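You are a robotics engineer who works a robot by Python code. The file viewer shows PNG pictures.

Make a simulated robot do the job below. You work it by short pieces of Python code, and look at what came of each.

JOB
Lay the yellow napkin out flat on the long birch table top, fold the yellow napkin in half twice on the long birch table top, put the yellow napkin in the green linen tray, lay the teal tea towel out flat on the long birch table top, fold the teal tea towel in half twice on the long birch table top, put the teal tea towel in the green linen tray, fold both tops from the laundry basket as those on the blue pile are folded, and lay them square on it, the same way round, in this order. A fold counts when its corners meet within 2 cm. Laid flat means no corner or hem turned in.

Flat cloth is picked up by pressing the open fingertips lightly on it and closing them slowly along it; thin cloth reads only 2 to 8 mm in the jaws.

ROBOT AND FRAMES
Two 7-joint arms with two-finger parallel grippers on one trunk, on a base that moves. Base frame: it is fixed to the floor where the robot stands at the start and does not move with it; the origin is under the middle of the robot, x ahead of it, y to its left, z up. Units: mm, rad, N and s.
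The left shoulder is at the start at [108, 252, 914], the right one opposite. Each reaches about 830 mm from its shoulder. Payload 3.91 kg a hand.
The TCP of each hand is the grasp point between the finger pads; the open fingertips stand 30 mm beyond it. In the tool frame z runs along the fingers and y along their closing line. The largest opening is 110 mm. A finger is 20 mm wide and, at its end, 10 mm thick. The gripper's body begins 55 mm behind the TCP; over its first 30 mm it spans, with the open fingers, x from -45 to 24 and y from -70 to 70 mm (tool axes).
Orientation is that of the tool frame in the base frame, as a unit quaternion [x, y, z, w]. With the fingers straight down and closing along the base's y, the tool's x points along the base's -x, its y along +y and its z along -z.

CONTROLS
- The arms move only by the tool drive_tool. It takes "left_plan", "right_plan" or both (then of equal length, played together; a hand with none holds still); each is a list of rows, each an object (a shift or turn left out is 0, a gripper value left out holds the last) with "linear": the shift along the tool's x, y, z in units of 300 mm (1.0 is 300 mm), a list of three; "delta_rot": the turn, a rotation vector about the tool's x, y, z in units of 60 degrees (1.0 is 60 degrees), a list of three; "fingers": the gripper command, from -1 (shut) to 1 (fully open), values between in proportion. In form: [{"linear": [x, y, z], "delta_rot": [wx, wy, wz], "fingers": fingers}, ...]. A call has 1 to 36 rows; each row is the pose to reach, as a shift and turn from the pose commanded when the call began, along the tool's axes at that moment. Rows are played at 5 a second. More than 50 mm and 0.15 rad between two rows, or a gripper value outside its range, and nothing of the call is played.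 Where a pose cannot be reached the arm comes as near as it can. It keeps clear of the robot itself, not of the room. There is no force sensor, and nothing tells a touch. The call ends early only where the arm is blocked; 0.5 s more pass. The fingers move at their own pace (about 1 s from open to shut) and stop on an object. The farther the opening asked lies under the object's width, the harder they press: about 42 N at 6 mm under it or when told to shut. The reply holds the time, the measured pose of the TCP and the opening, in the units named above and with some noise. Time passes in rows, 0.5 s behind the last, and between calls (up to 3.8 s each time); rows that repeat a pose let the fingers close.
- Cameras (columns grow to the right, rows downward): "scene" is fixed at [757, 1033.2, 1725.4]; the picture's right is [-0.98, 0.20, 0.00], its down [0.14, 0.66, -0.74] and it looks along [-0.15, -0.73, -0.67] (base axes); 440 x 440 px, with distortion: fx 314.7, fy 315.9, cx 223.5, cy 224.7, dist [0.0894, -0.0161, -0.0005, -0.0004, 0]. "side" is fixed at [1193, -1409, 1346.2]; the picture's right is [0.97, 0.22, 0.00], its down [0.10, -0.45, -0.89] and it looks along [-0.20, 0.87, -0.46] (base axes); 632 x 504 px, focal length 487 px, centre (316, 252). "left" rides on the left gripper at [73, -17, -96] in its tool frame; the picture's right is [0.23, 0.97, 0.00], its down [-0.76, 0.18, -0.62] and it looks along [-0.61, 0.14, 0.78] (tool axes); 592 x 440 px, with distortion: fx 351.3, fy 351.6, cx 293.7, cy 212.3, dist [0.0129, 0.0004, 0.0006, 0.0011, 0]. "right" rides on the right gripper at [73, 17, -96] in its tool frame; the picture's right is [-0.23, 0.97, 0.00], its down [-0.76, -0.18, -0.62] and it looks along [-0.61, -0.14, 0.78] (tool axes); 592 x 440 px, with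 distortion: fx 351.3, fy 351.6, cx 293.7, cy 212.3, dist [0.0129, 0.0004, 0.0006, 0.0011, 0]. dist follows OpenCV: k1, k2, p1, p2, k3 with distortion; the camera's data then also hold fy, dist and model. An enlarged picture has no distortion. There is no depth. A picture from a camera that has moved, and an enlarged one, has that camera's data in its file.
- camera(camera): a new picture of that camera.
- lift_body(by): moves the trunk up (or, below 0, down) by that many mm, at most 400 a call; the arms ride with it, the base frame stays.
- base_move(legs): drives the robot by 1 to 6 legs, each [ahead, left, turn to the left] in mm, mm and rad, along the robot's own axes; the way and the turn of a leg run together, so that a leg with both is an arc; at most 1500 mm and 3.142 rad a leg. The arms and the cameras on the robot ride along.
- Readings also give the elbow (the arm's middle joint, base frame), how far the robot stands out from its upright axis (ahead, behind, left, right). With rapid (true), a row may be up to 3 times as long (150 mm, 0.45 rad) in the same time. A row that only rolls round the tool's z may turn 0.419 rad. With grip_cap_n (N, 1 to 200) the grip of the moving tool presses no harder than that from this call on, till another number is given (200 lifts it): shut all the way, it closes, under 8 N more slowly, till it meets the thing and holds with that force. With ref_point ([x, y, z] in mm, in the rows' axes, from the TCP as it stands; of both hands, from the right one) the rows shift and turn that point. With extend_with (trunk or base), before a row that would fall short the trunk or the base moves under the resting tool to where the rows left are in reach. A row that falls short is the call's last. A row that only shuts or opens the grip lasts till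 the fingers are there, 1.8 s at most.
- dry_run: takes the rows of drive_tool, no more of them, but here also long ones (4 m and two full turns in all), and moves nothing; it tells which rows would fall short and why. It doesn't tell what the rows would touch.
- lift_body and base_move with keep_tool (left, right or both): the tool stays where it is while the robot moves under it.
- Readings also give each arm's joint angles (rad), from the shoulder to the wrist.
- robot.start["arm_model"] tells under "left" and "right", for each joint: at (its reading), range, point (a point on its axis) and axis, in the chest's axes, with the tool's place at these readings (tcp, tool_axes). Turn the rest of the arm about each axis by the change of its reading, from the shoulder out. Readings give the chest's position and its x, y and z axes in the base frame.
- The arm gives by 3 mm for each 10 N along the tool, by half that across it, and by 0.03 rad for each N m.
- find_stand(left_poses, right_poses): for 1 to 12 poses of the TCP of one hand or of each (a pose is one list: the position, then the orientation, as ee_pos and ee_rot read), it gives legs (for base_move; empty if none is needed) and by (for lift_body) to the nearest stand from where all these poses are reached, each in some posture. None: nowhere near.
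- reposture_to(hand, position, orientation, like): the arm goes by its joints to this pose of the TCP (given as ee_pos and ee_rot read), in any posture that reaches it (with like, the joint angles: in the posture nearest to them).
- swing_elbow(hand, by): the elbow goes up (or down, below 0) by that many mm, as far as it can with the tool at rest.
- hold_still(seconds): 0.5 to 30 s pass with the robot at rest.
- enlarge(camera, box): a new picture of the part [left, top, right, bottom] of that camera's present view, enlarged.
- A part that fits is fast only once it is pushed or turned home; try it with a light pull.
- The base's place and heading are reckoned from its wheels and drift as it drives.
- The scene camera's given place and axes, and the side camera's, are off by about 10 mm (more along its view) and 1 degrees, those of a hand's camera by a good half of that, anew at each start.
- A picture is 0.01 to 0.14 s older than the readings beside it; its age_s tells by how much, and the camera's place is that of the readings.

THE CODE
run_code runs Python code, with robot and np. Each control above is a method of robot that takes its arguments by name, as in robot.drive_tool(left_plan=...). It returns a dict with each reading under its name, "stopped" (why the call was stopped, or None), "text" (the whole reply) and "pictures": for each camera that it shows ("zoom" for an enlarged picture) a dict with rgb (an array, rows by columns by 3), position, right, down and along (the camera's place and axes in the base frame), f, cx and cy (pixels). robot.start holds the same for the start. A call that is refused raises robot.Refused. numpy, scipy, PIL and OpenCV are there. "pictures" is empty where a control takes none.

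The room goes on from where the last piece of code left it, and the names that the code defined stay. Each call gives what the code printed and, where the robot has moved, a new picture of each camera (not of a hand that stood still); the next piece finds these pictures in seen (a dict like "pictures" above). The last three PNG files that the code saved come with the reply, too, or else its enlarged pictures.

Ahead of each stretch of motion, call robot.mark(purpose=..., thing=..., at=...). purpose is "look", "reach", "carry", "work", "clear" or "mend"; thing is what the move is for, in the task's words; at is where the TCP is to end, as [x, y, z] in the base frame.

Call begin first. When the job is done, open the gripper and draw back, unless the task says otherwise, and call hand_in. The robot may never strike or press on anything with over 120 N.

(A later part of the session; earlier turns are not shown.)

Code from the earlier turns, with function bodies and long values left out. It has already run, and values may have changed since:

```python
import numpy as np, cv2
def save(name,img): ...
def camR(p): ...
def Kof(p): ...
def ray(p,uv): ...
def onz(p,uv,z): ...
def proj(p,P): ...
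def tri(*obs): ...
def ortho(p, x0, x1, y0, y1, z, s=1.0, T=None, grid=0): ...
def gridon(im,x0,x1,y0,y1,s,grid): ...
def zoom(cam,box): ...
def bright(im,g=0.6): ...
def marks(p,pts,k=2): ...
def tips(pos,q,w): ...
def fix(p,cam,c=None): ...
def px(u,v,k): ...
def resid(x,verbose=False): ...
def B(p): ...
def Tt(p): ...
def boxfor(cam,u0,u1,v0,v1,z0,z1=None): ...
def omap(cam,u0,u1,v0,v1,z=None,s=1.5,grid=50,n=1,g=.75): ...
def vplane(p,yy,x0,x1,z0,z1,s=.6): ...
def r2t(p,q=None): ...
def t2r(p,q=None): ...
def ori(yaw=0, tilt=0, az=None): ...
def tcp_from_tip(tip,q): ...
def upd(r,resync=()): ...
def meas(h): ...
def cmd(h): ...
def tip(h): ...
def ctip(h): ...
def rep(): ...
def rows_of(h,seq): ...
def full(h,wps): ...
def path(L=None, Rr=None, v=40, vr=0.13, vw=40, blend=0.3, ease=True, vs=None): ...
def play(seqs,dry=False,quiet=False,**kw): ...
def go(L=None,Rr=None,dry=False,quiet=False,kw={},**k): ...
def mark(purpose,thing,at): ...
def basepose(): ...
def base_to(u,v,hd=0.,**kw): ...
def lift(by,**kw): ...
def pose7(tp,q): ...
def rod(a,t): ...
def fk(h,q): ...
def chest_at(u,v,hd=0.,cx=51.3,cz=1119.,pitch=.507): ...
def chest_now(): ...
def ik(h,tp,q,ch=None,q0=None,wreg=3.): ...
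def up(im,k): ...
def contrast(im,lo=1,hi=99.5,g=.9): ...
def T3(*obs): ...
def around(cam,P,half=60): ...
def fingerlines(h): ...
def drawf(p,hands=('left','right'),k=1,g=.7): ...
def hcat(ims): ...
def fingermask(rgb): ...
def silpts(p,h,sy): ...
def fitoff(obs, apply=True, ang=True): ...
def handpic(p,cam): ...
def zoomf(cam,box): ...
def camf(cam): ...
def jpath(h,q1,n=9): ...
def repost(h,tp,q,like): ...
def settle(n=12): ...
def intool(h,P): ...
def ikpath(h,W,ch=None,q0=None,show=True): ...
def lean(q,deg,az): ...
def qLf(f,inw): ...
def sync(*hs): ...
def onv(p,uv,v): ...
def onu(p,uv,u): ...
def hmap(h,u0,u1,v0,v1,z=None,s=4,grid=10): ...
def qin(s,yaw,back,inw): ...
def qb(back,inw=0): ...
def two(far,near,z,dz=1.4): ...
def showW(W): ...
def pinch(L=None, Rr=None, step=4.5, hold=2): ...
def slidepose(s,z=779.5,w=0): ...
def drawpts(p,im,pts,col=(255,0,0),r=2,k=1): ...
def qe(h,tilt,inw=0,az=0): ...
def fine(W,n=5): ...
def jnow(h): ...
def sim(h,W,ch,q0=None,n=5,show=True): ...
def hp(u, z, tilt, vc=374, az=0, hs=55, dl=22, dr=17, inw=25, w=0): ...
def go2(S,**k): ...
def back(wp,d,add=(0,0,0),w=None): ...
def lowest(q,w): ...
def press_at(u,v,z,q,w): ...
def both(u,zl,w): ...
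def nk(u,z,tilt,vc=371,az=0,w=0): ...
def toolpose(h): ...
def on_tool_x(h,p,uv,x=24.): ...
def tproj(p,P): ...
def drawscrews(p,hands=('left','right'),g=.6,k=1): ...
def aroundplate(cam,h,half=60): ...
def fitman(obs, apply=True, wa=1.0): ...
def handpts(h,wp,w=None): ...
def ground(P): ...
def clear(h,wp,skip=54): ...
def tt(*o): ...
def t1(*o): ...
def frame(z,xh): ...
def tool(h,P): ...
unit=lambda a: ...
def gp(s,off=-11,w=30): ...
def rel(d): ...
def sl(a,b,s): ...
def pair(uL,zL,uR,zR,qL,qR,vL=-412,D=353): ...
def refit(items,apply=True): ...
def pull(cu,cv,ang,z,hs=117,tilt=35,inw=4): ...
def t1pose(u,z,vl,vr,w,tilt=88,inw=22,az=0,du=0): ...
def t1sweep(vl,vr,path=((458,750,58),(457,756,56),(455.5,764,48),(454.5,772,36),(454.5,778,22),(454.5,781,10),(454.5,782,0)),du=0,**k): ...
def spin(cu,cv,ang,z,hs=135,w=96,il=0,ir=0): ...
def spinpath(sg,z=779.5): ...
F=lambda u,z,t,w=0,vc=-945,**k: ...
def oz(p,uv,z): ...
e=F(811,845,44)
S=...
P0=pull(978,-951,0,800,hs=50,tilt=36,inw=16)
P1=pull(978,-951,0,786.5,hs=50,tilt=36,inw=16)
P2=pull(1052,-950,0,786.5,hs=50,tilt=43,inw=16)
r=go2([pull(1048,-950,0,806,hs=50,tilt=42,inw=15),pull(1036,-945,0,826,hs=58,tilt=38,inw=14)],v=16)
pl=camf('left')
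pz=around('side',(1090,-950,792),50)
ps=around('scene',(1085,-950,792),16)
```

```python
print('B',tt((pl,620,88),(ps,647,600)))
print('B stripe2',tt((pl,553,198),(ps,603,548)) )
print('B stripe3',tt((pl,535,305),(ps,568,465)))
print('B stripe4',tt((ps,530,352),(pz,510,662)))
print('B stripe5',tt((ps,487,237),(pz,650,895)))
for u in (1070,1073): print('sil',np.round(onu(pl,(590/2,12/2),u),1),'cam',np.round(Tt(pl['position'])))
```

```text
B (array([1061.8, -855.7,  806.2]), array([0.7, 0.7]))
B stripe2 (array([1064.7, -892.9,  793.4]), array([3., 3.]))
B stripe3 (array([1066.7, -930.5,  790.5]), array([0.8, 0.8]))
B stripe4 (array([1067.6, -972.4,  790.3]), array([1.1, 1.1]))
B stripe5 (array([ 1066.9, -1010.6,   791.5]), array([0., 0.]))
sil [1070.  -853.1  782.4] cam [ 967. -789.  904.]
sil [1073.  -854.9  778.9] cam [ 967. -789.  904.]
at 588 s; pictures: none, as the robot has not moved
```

```python
def edge_press(h,u,v,z,tilt,inw,w=0): return press_at(u,v,z,qe(h,tilt,inw),w)
A=edge_press('right',1080,-1029,800,40,-4)
print(A[0],clear('right',A))
Lh=(ctip('left')+np.array([-15,10,15]),qe('left',38,14),0)
mark('mend','teal tea towel',A[0])
W=[edge_press('right',1062,-1022,822,39,4),A]
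r=go(L=[Lh,Lh],Rr=W,dry=True,v=20)
if 'every row' in r['text']:
    r=go(L=[Lh,Lh],Rr=W,v=20)
    pr=camf('right'); save('c.png',up(bright(pr['rgb'],.5),2))
    pz=around('side',(1085,-1035,790),24); save('d.png',up(bright(pz['rgb'],.6),2))
```

```text
[ 1087.21205846 -1038.9756405    806.96224169] (15.0, 30.2, array([ 1059., -1027.,   815.]))
dry 5 rows: every row is in reach
l tip [1027.3 -887.8  848.1] err [-0.2 -1.1 -1.1] 0.006 w 0.0 j [ 1.53  0.14 -1.54  0.95  0.87 -0.74 -0.6 ] el [ 672. -638. 1090.]
r tip [ 1087.5 -1039.4   807.4] err [ 0.1 -0.4  0.3] 0.007 w 0.0 j [ 1.51 -0.04 -1.53  0.34  0.84 -0.67 -0.79] el [  670. -1116.  1085.]
at 589 s; pictures: scene, right, left, side, c.png, d.png
```

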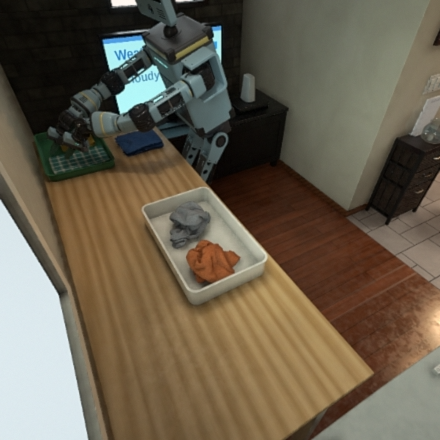

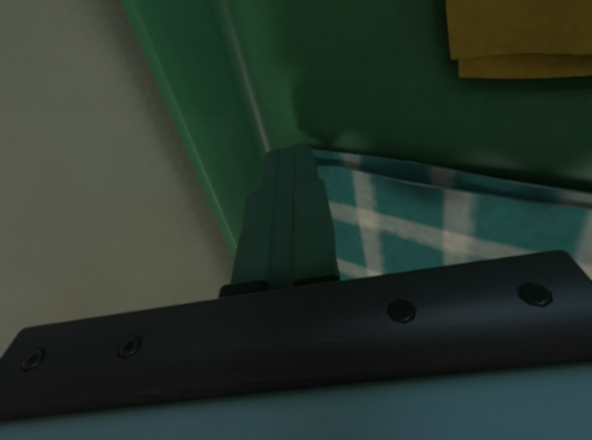

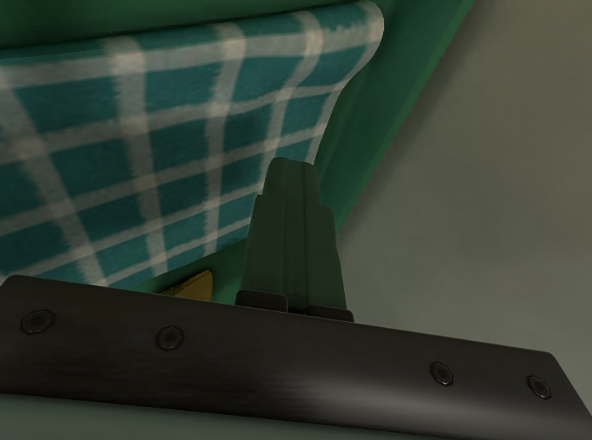

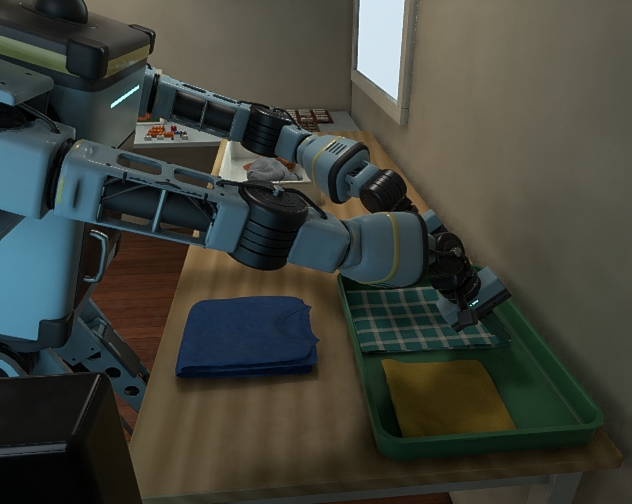

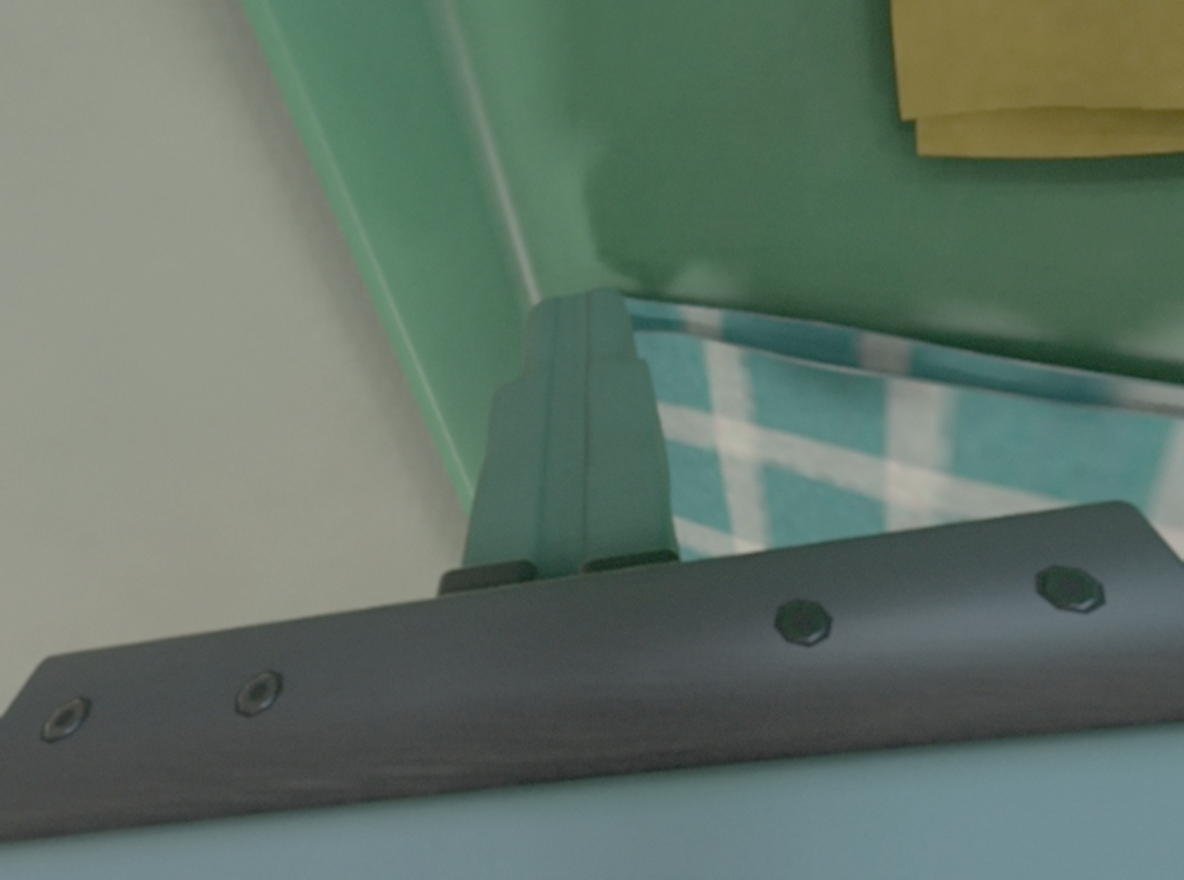

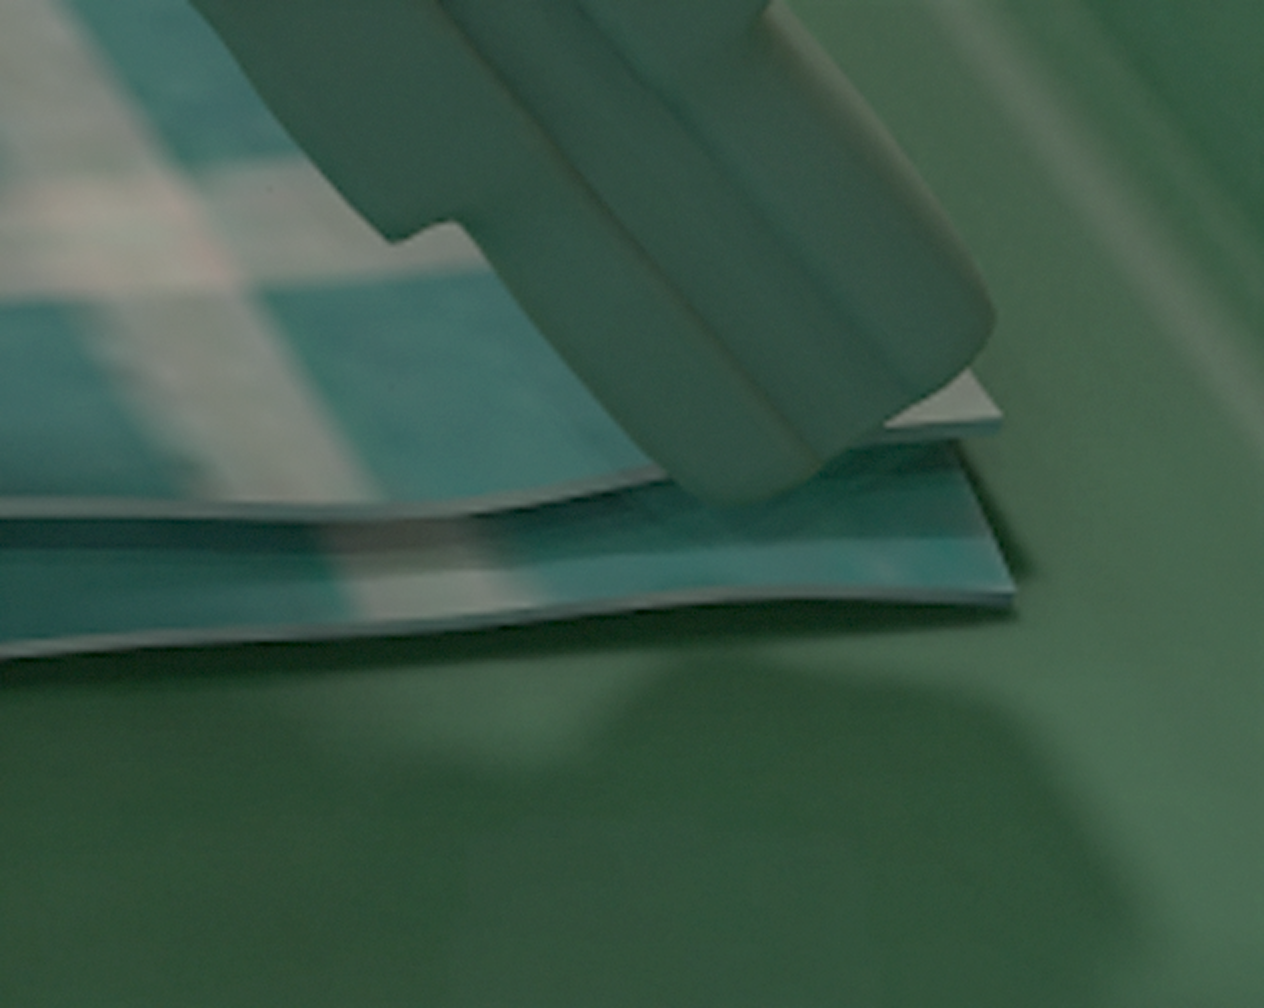

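```python
print('L2',tt((pr,701,305),(pz,455,622)))
print('L1',tt((pr,722,339),(pz,295,508)))
for nm,p,z in (('L2c',(1014,598),787.5),('L1c',(1001,420),791),('L1c',(1001,420),794),('L2',(455,622),787.5),('L1',(295,508),791)): print(nm,z,oz(pz,(p[0]/2,p[1]/2),z))
for nm,p,z in (('L2',(701,305),787.5),('L1',(722,339),791),('L2b',(886,333),787.5),('L1b',(917,378),791)): print(nm,z,oz(pr,(p[0]/2,p[1]/2),z))
ps=around('scene',(1085,-950,792),16); save('e.png',up(bright(ps['rgb'],.6),2))
```

```text
L2 (array([ 1071.7, -1041.6,   787.5]), array([0.6, 0.6]))
L1 (array([ 1062.5, -1038.9,   794.2]), array([0.4, 0.4]))
L2c 787.5 [ 1104.8 -1042.2   787.5]
L1c 791 [ 1108.7 -1030.8   791. ]
L1c 794 [ 1106.4 -1034.5   794. ]
L2 787.5 [ 1072.4 -1041.2   787.5]
L1 791 [ 1065.2 -1034.7   791. ]
L2 787.5 [ 1070.8 -1041.9   787.5]
L1 791 [ 1064.2 -1036.8   791. ]
L2b 787.5 [ 1032.3 -1041.7   787.5]
L1b 791 [ 1025.6 -1036.    791. ]
at 589 s; pictures: e.png
```

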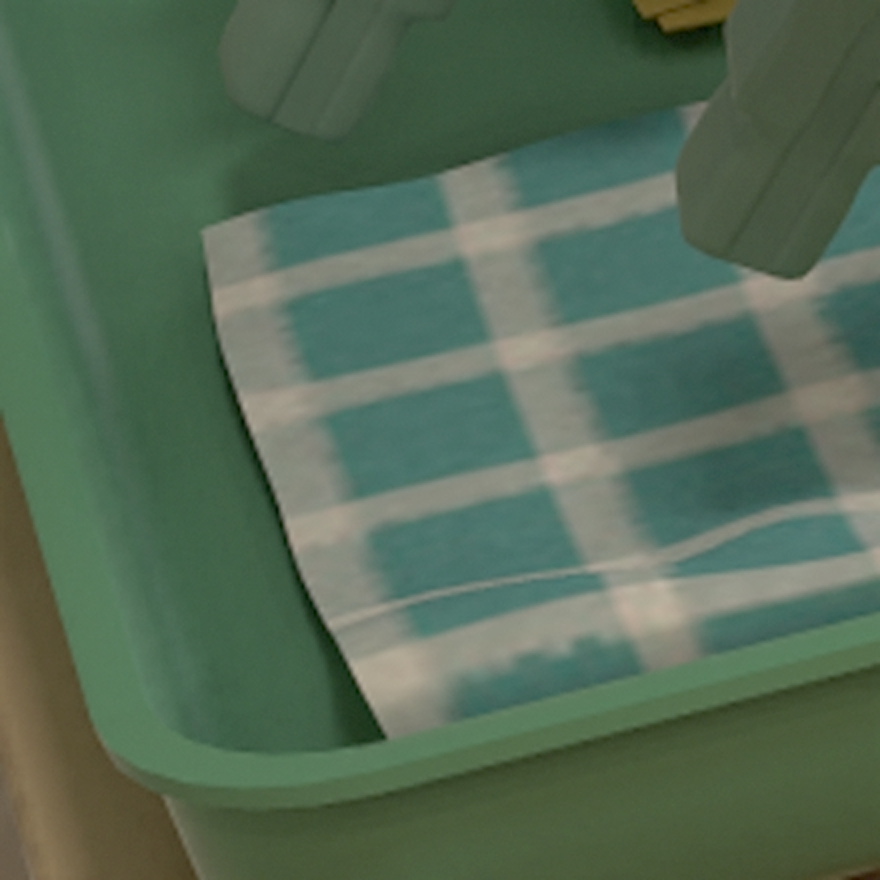

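```python
W=[edge_press('right',1078,-1031,794,41,-4),edge_press('right',1078,-1031,783.5,41,-4)]
r=go(Rr=W,v=8,dry=True)
if 'every row' in r['text']:
    r=go(Rr=W,v=8)
    r=go(Rr=[edge_press('right',1078,-1015,783.5,41,-4)],v=4)
    pz=around('side',(1060,-1000,790),45); save('d.png',up(bright(pz['rgb'],.6),2))
    ps=around('scene',(1085,-950,792),16); save('e.png',up(bright(ps['rgb'],.6),2))
    pl=camf('left'); save('c.png',up(bright(pl['rgb'],.5),2))
```

```text
dry 4 rows: every row is in reach
l tip [1027.4 -888.1  848.2] err [-0.1 -1.3 -1. ] 0.006 w 0.0 j [ 1.53  0.14 -1.54  0.94  0.87 -0.74 -0.61] el [ 672. -636. 1090.]
r tip [ 1085.5 -1040.9   794.6] err [0.2 0.1 3.8] 0.007 w 0.0 j [ 1.48 -0.12 -1.52  0.17  0.88 -0.57 -0.87] el [  665. -1087.  1077.]
l tip [1027.4 -889.   847.3] err [-0.1 -2.3 -1.8] 0.004 w 0.0 j [ 1.53  0.14 -1.54  0.94  0.87 -0.74 -0.61] el [ 670. -638. 1090.]
r tip [ 1084.2 -1031.7   794.3] err [-1.  -6.7  3.5] 0.009 w 0.0 j [ 1.48 -0.13 -1.46  0.17  0.79 -0.58 -0.84] el [  664. -1083.  1080.]
at 592 s; pictures: scene, right, side, d.png, e.png, c.png
```

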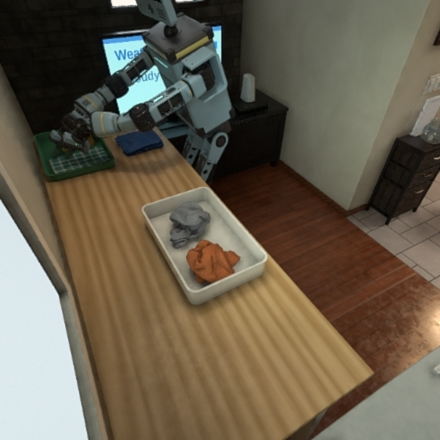

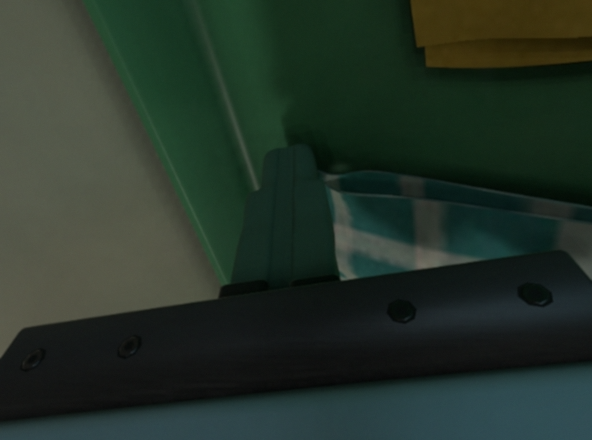

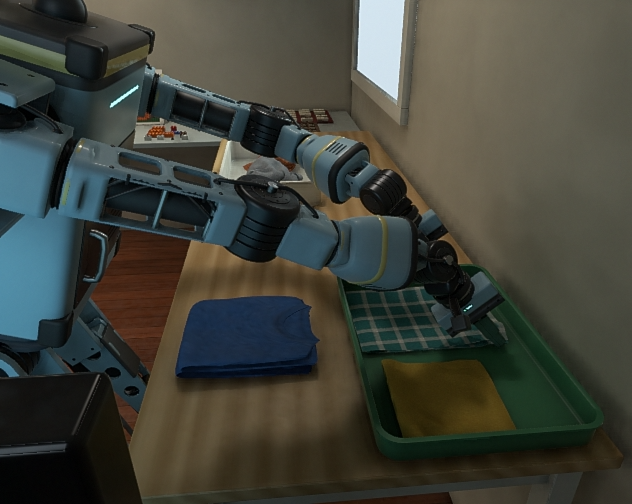

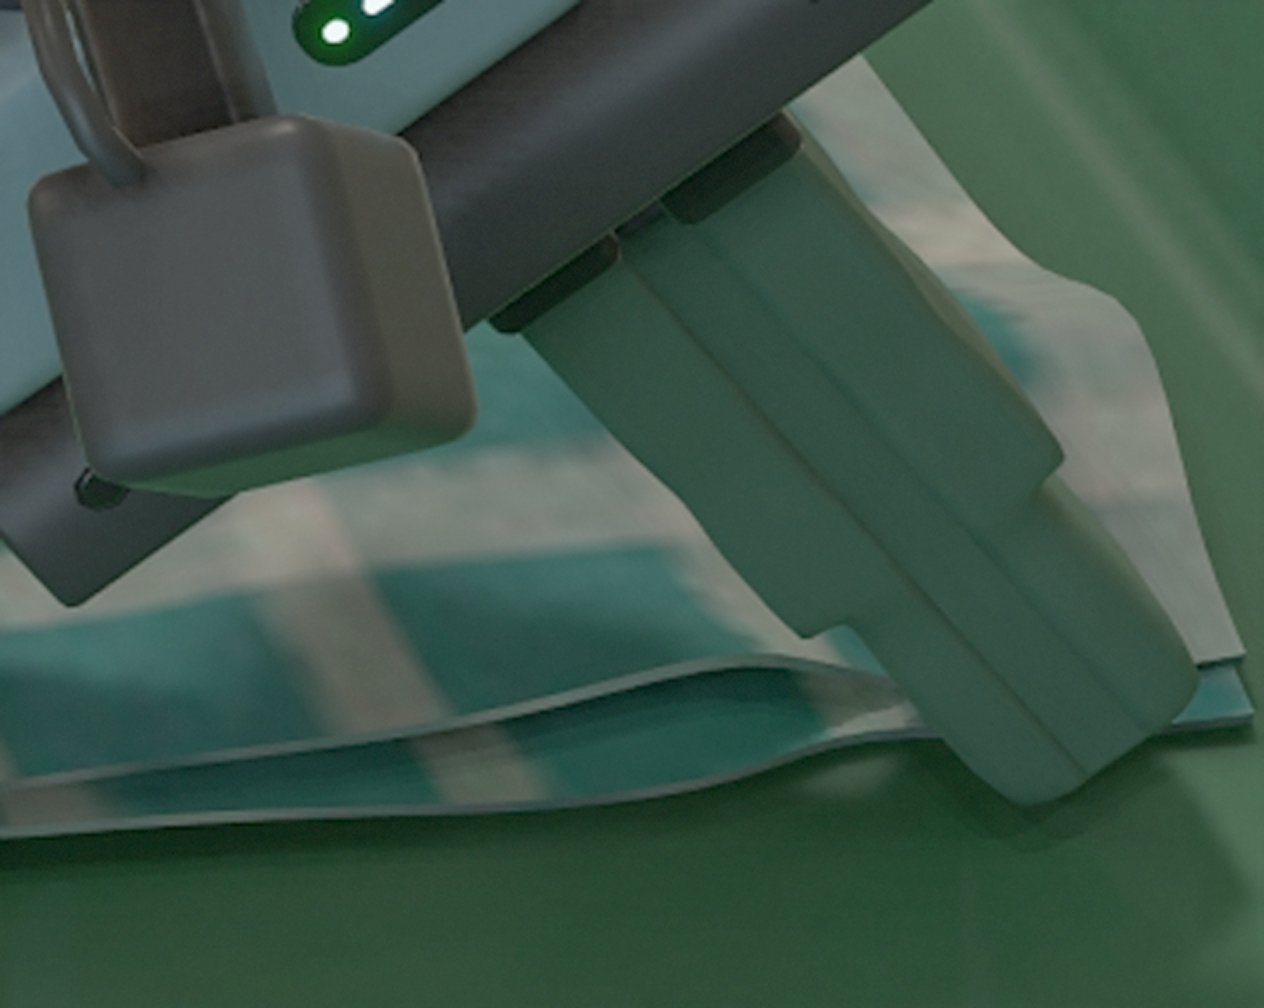

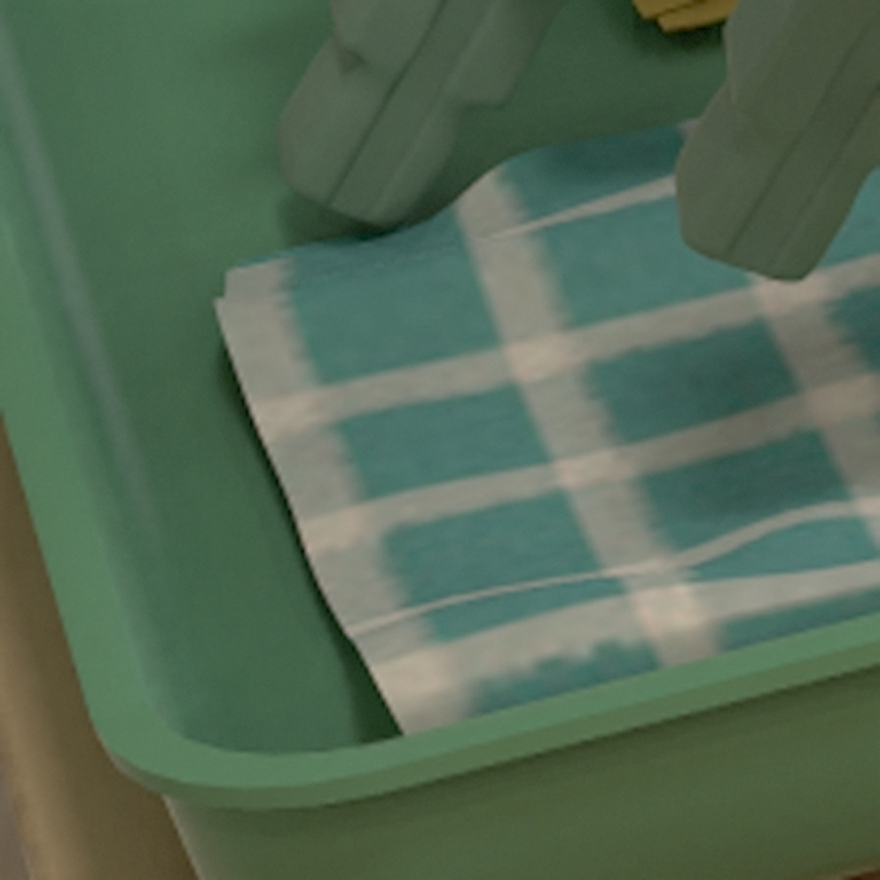

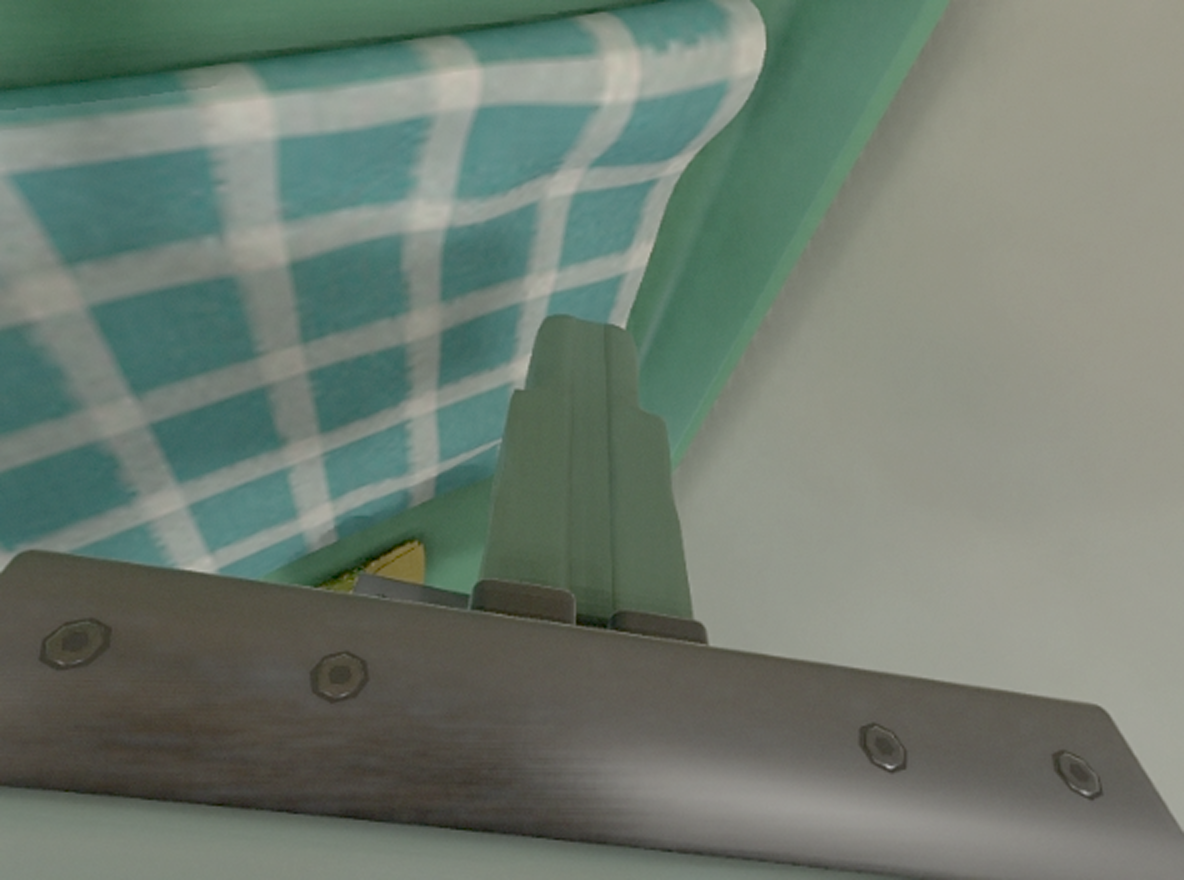

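```python
sync('right')
mark('mend','teal tea towel',tip('right'))
r=lift(-85,keep_tool='both'); rep()
print(chest_now()[0])
pz=around('side',(1060,-1000,790),45); save('d.png',up(bright(pz['rgb'],.6),2))
```

```text
lift None [602.0, -744.3, 1209.6] [[0.9021, 0.286, -0.3232], [-0.3022, 0.9532, 0.0], [0.3081, 0.0977, 0.9463]] [-460.0, 54.0] [769.0, 280.0, 341.0, 309.0]
l tip [1026.9 -888.7  847.4] err [0. 0. 0.] 0.000 w 0.0 j [ 1.54  0.15 -1.54  0.96  0.86 -0.75 -0.6 ] el [ 674. -631. 1088.]
r tip [ 1083.3 -1030.9   795. ] err [0. 0. 0.] 0.000 w 0.0 j [ 1.48 -0.04 -1.5   0.36  0.74 -0.65 -0.73] el [  670. -1111.  1072.]
[ 343.88145402 -906.77034501 1209.6       ]
at 594 s; pictures: scene, side, d.png
```

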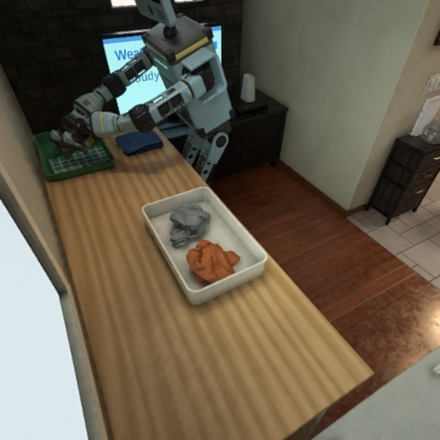

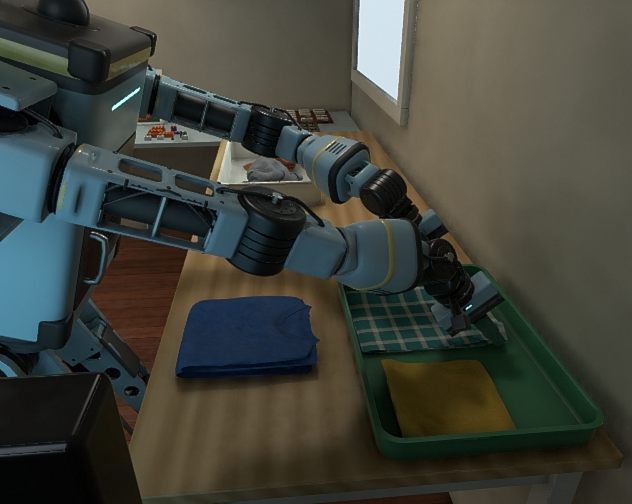

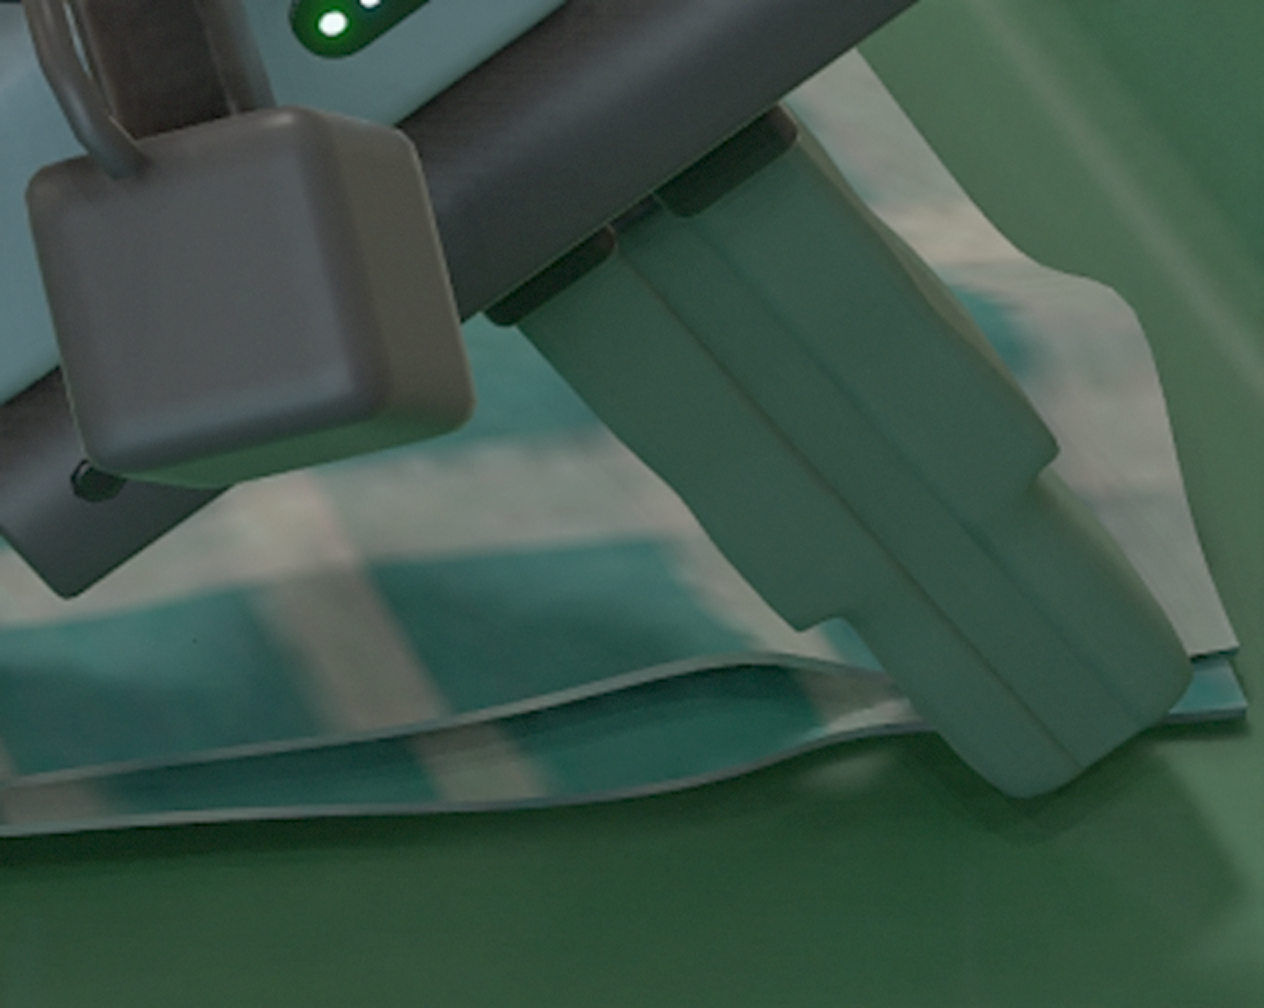

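```python
r=lift(-90,keep_tool='both'); rep()
print([l for l in r['text'].split('\n') if 'reach' in l or 'short' in l]); print(chest_now()[0])
pz=around('side',(1060,-1000,790),45); save('d.png',up(bright(pz['rgb'],.6),2))
```

```text
lift None [629.3, -734.9, 1117.9] [[0.8322, 0.2638, -0.4877], [-0.3022, 0.9532, -0.0001], [0.4648, 0.1475, 0.873]] [-370.0, 144.0] [768.0, 301.0, 384.0, 382.0]
l tip [1027.3 -888.8  847.9] err [0. 0. 0.] 0.000 w 0.0 j [ 1.82  0.27 -1.44  1.3   0.86 -1.   -0.51] el [ 707. -590. 1029.]
r tip [ 1083.8 -1031.6   794.7] err [0. 0. 0.] 0.000 w 0.0 j [ 1.76  0.26 -1.46  1.06  0.64 -1.04 -0.52] el [  705. -1218.  1007.]
[]
[ 372.73956945 -905.8434287  1117.9       ]
at 596 s; pictures: scene, side, d.png
```

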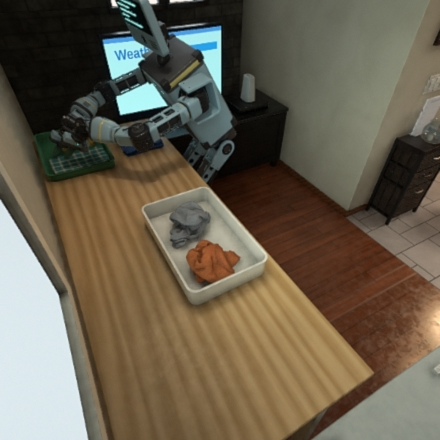

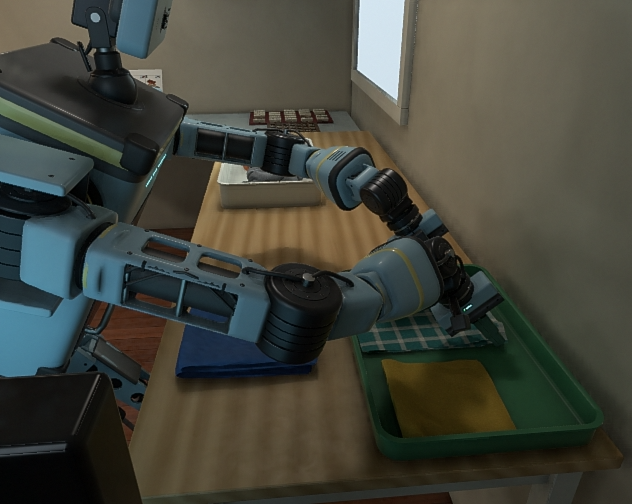

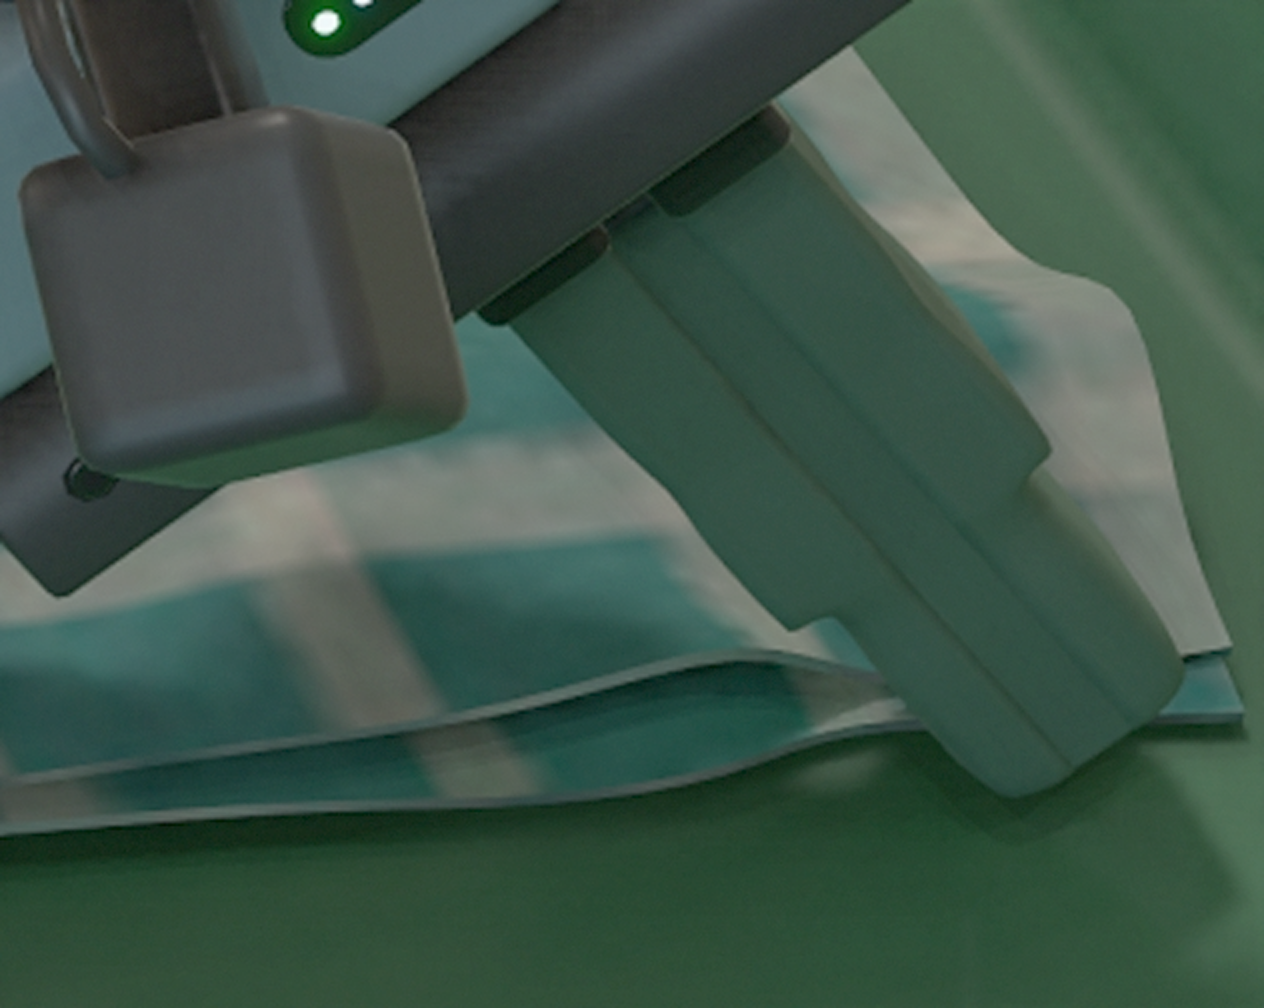

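```python
def qsw(w,dz=7.5,tilt=28):
    rho=np.degrees(np.arcsin(dz/(w+10))); return lean(lean(ori(180),tilt,0),rho,90)
def sw(u,v,z,w,dz=7.5): return press_at(u,v,z,qsw(w,dz),w)
a=sw(1082,-1034,802,14); print(np.round(a[0]),clear('right',a),np.round(a[1].apply([1,0,0]),2))
sync('left','right')
q0=qe('right',41,-4); t0=ctip('right')
Rr=[(t0+[0,0,14],q0,0),(t0+[-10,-5,35],sl(q0,a[1],.5),8),(a[0]+[0,0,6],a[1],14)]
L=[(ctip('left')+[-25,15,25],qe('left',38,14),0),((960,-830,905),qe('left',36,14),0),((900,-790,930),qe('left',35,14),0)]
r=go(L=L,Rr=Rr,dry=True,v=25)
if 'every row' in r['text']:
    mark('mend','teal tea towel',a[0])
    r=go(L=L,Rr=Rr,v=25); sync('left','right')
    pz=around('side',(1060,-1000,790),45); save('d.png',up(bright(pz['rgb'],.6),2))
    pr=camf('right'); save('c.png',up(bright(pr['rgb'],.5),2))
```

```text
[ 1091. -1019.   812.] (17.0, 36.1, array([ 1070., -1047.,   821.])) [ 0.88 -0.15  0.45]
dry 14 rows: every row is in reach
l tip [ 899.6 -789.9  930.1] err [-0.4  0.1  0.1] 0.004 w 0.0 j [ 1.9   0.72 -1.36  2.    0.99 -1.28 -0.35] el [ 653. -457. 1064.]
r tip [ 1088.8 -1018.7   815.3] err [-2.   0.6 -2.4] 0.003 w 14.0 j [ 1.89  0.28 -1.53  0.85  1.4  -0.87 -2.47] el [  718. -1223.  1044.]
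at 600 s; pictures: scene, right, left, side, d.png, c.png
```

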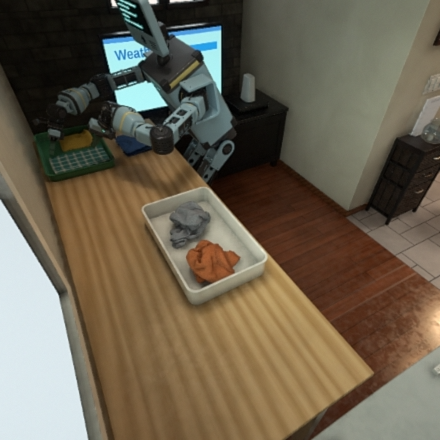

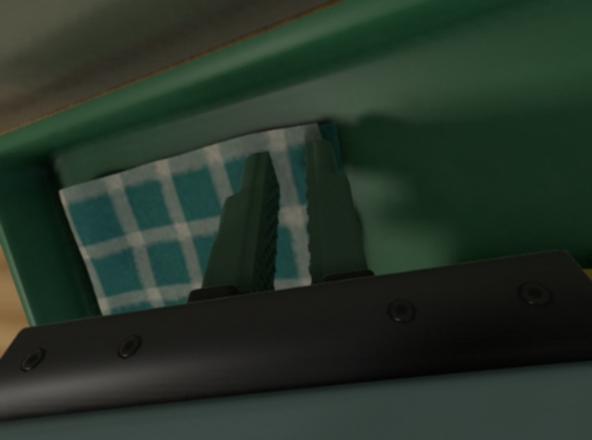

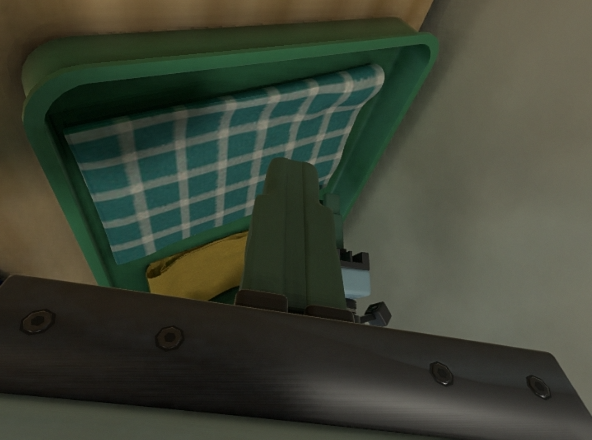

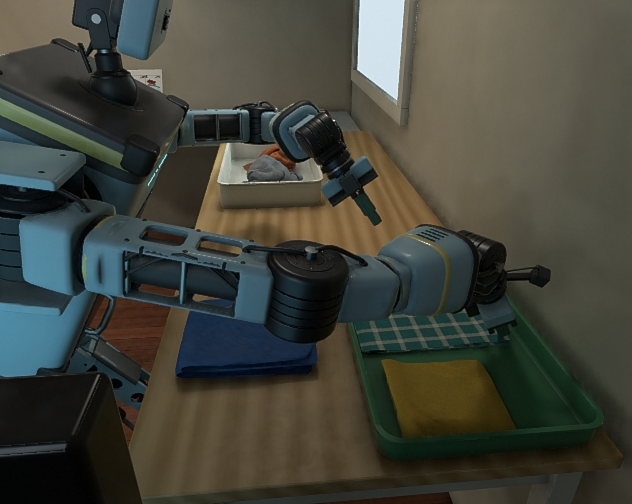

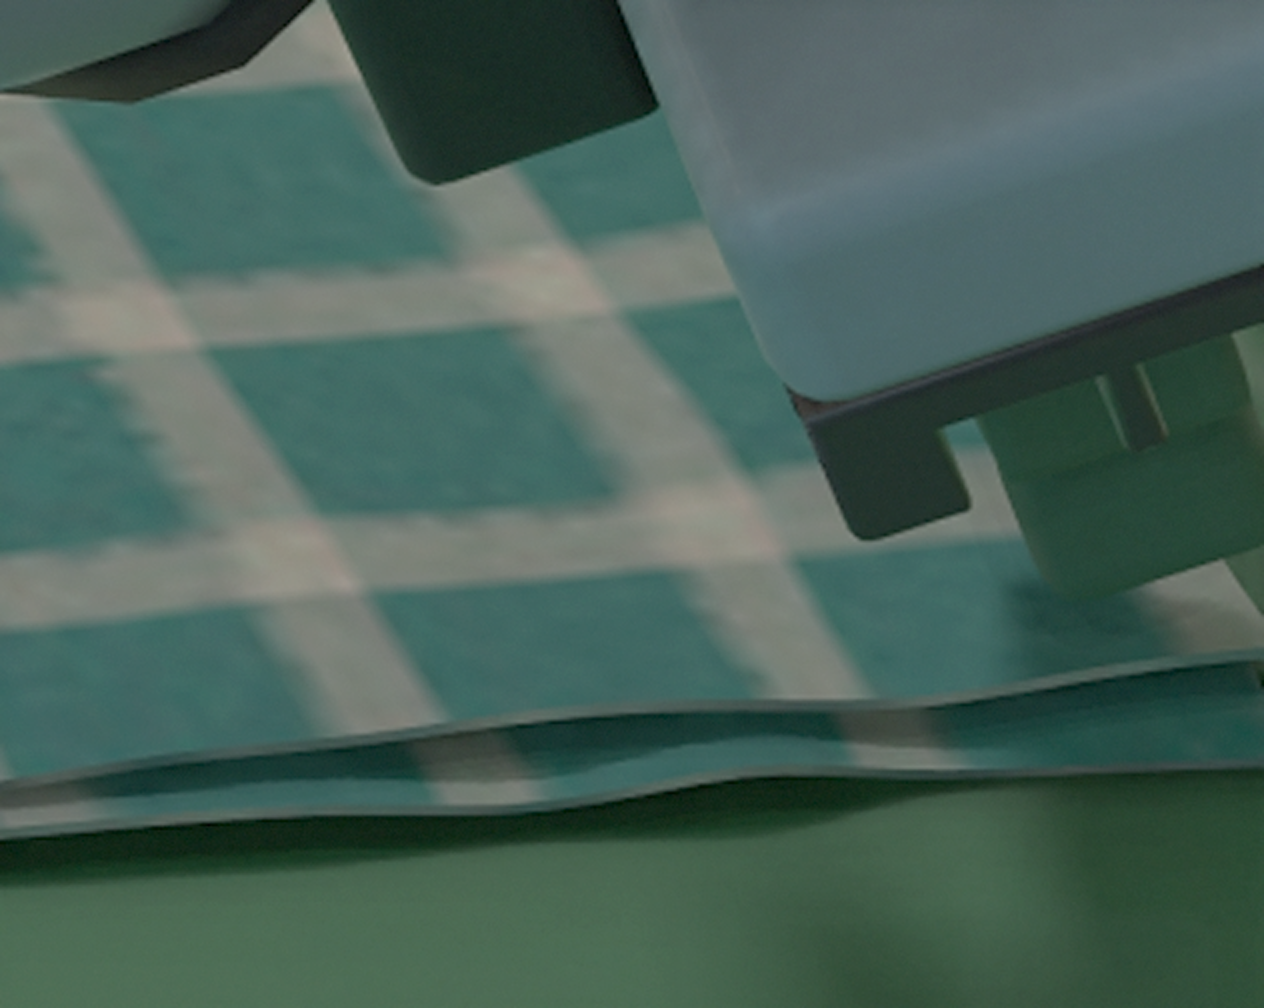

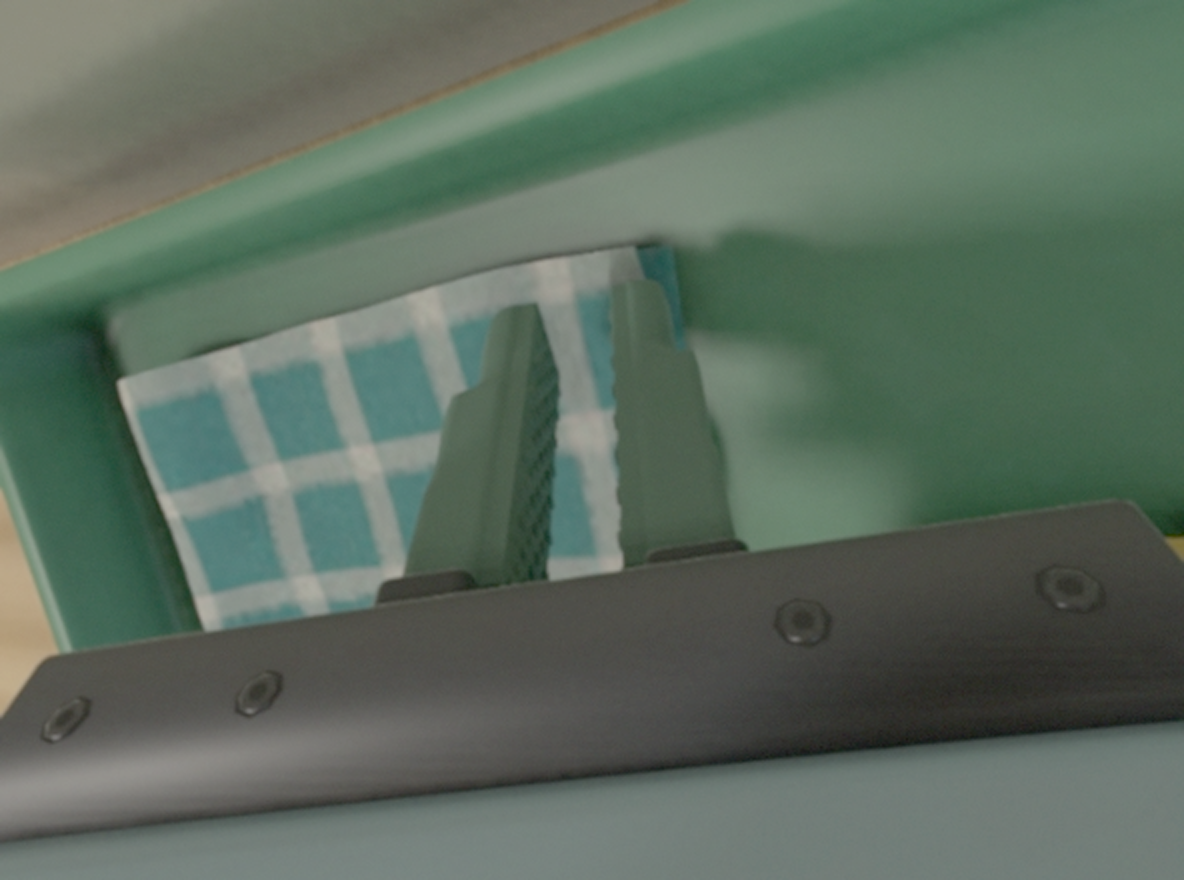

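```python
for nm,p,z in (('L1c',(636,246),793),('L2c',(672,247),787.5)): print(nm,oz(pr,(p[0]/2,p[1]/2),z))
for nm,p,z in (('L1',(1050,685),793),('L2',(1050,772),787.5)): print(nm,oz(pz,(p[0]/2,p[1]/2),z))
t,q=toolpose('right'); print('outer corner',np.round(t+lowest(q,14),1))
ps=around('scene',(1085,-950,792),16); save('e.png',up(bright(ps['rgb'],.6),2))
```

```text
L1c [ 1107.1 -1027.4   793. ]
L2c [ 1105.3 -1034.    787.5]
L1 [ 1084.1 -1032.1   793. ]
L2 [ 1082.9 -1036.9   787.5]
outer corner [ 1079.9 -1033.4   805.6]
at 600 s; pictures: e.png
```

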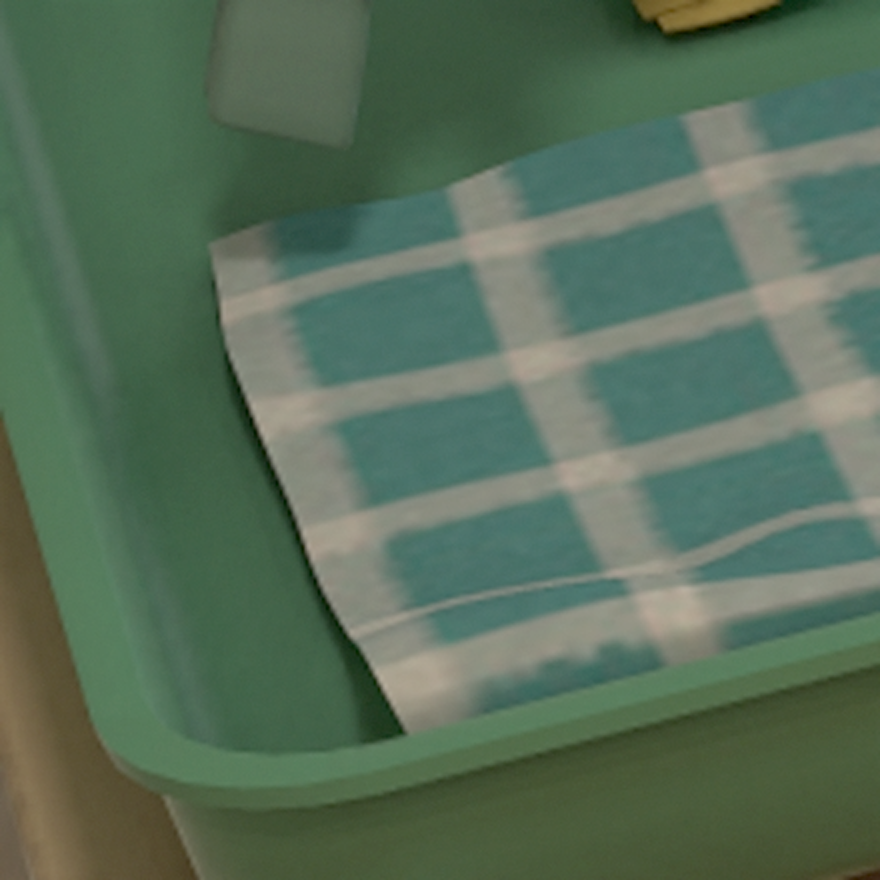

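```python
mark('mend','teal tea towel',sw(1080,-1014,784.5,104)[0])
r=go(Rr=[sw(1080,-1029,792,14),sw(1080,-1029,784.5,14)],v=7)
r=go(Rr=[sw(1080,-1013,784.5,14)],v=4)
ps=around('scene',(1085,-950,792),16); save('d.png',up(bright(ps['rgb'],.6),2))
seq=[sw(1080,-1013,784.5,w) for w in np.arange(19,106,5.)]
r=play({'right':[(np.array(s[0]),s[1],s[2]) for s in seq]})
ps=around('scene',(1085,-950,792),16); save('e.png',up(bright(ps['rgb'],.6),2))
pr=camf('right'); save('c.png',up(bright(pr['rgb'],.5),2))
```

```text
l tip [ 899.3 -789.5  930.3] err [-0.3  0.5  0.3] 0.002 w 0.0 j [ 1.9   0.72 -1.36  2.    1.   -1.28 -0.35] el [ 653. -457. 1064.]
r tip [ 1091.4 -1013.9   796.6] err [2.5 0.4 2.4] 0.002 w 13.9 j [ 1.86  0.26 -1.52  0.8   1.4  -0.84 -2.49] el [  714. -1209.  1035.]
l tip [ 899.4 -789.5  930.1] err [-0.2  0.5  0.1] 0.002 w 0.0 j [ 1.9   0.72 -1.36  2.    1.   -1.28 -0.35] el [ 653. -457. 1064.]
r tip [1089.8 -999.7  796.6] err [ 0.9 -1.3  2.4] 0.004 w 14.0 j [ 1.86  0.22 -1.52  0.78  1.38 -0.84 -2.47] el [  717. -1199.  1032.]
l tip [ 899.2 -789.6  930.2] err [-0.3  0.3  0.2] 0.002 w 0.0 j [ 1.9   0.72 -1.36  2.    1.   -1.28 -0.35] el [ 653. -457. 1064.]
r tip [1090.9 -954.1  795.7] err [ 2.1 -2.4  2.4] 0.012 w 104.0 j [ 1.9  -0.08 -1.61  0.48  1.25 -0.96 -2.46] el [  720. -1099.  1043.]
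at 606 s; pictures: scene, right, side, d.png, e.png, c.png
```

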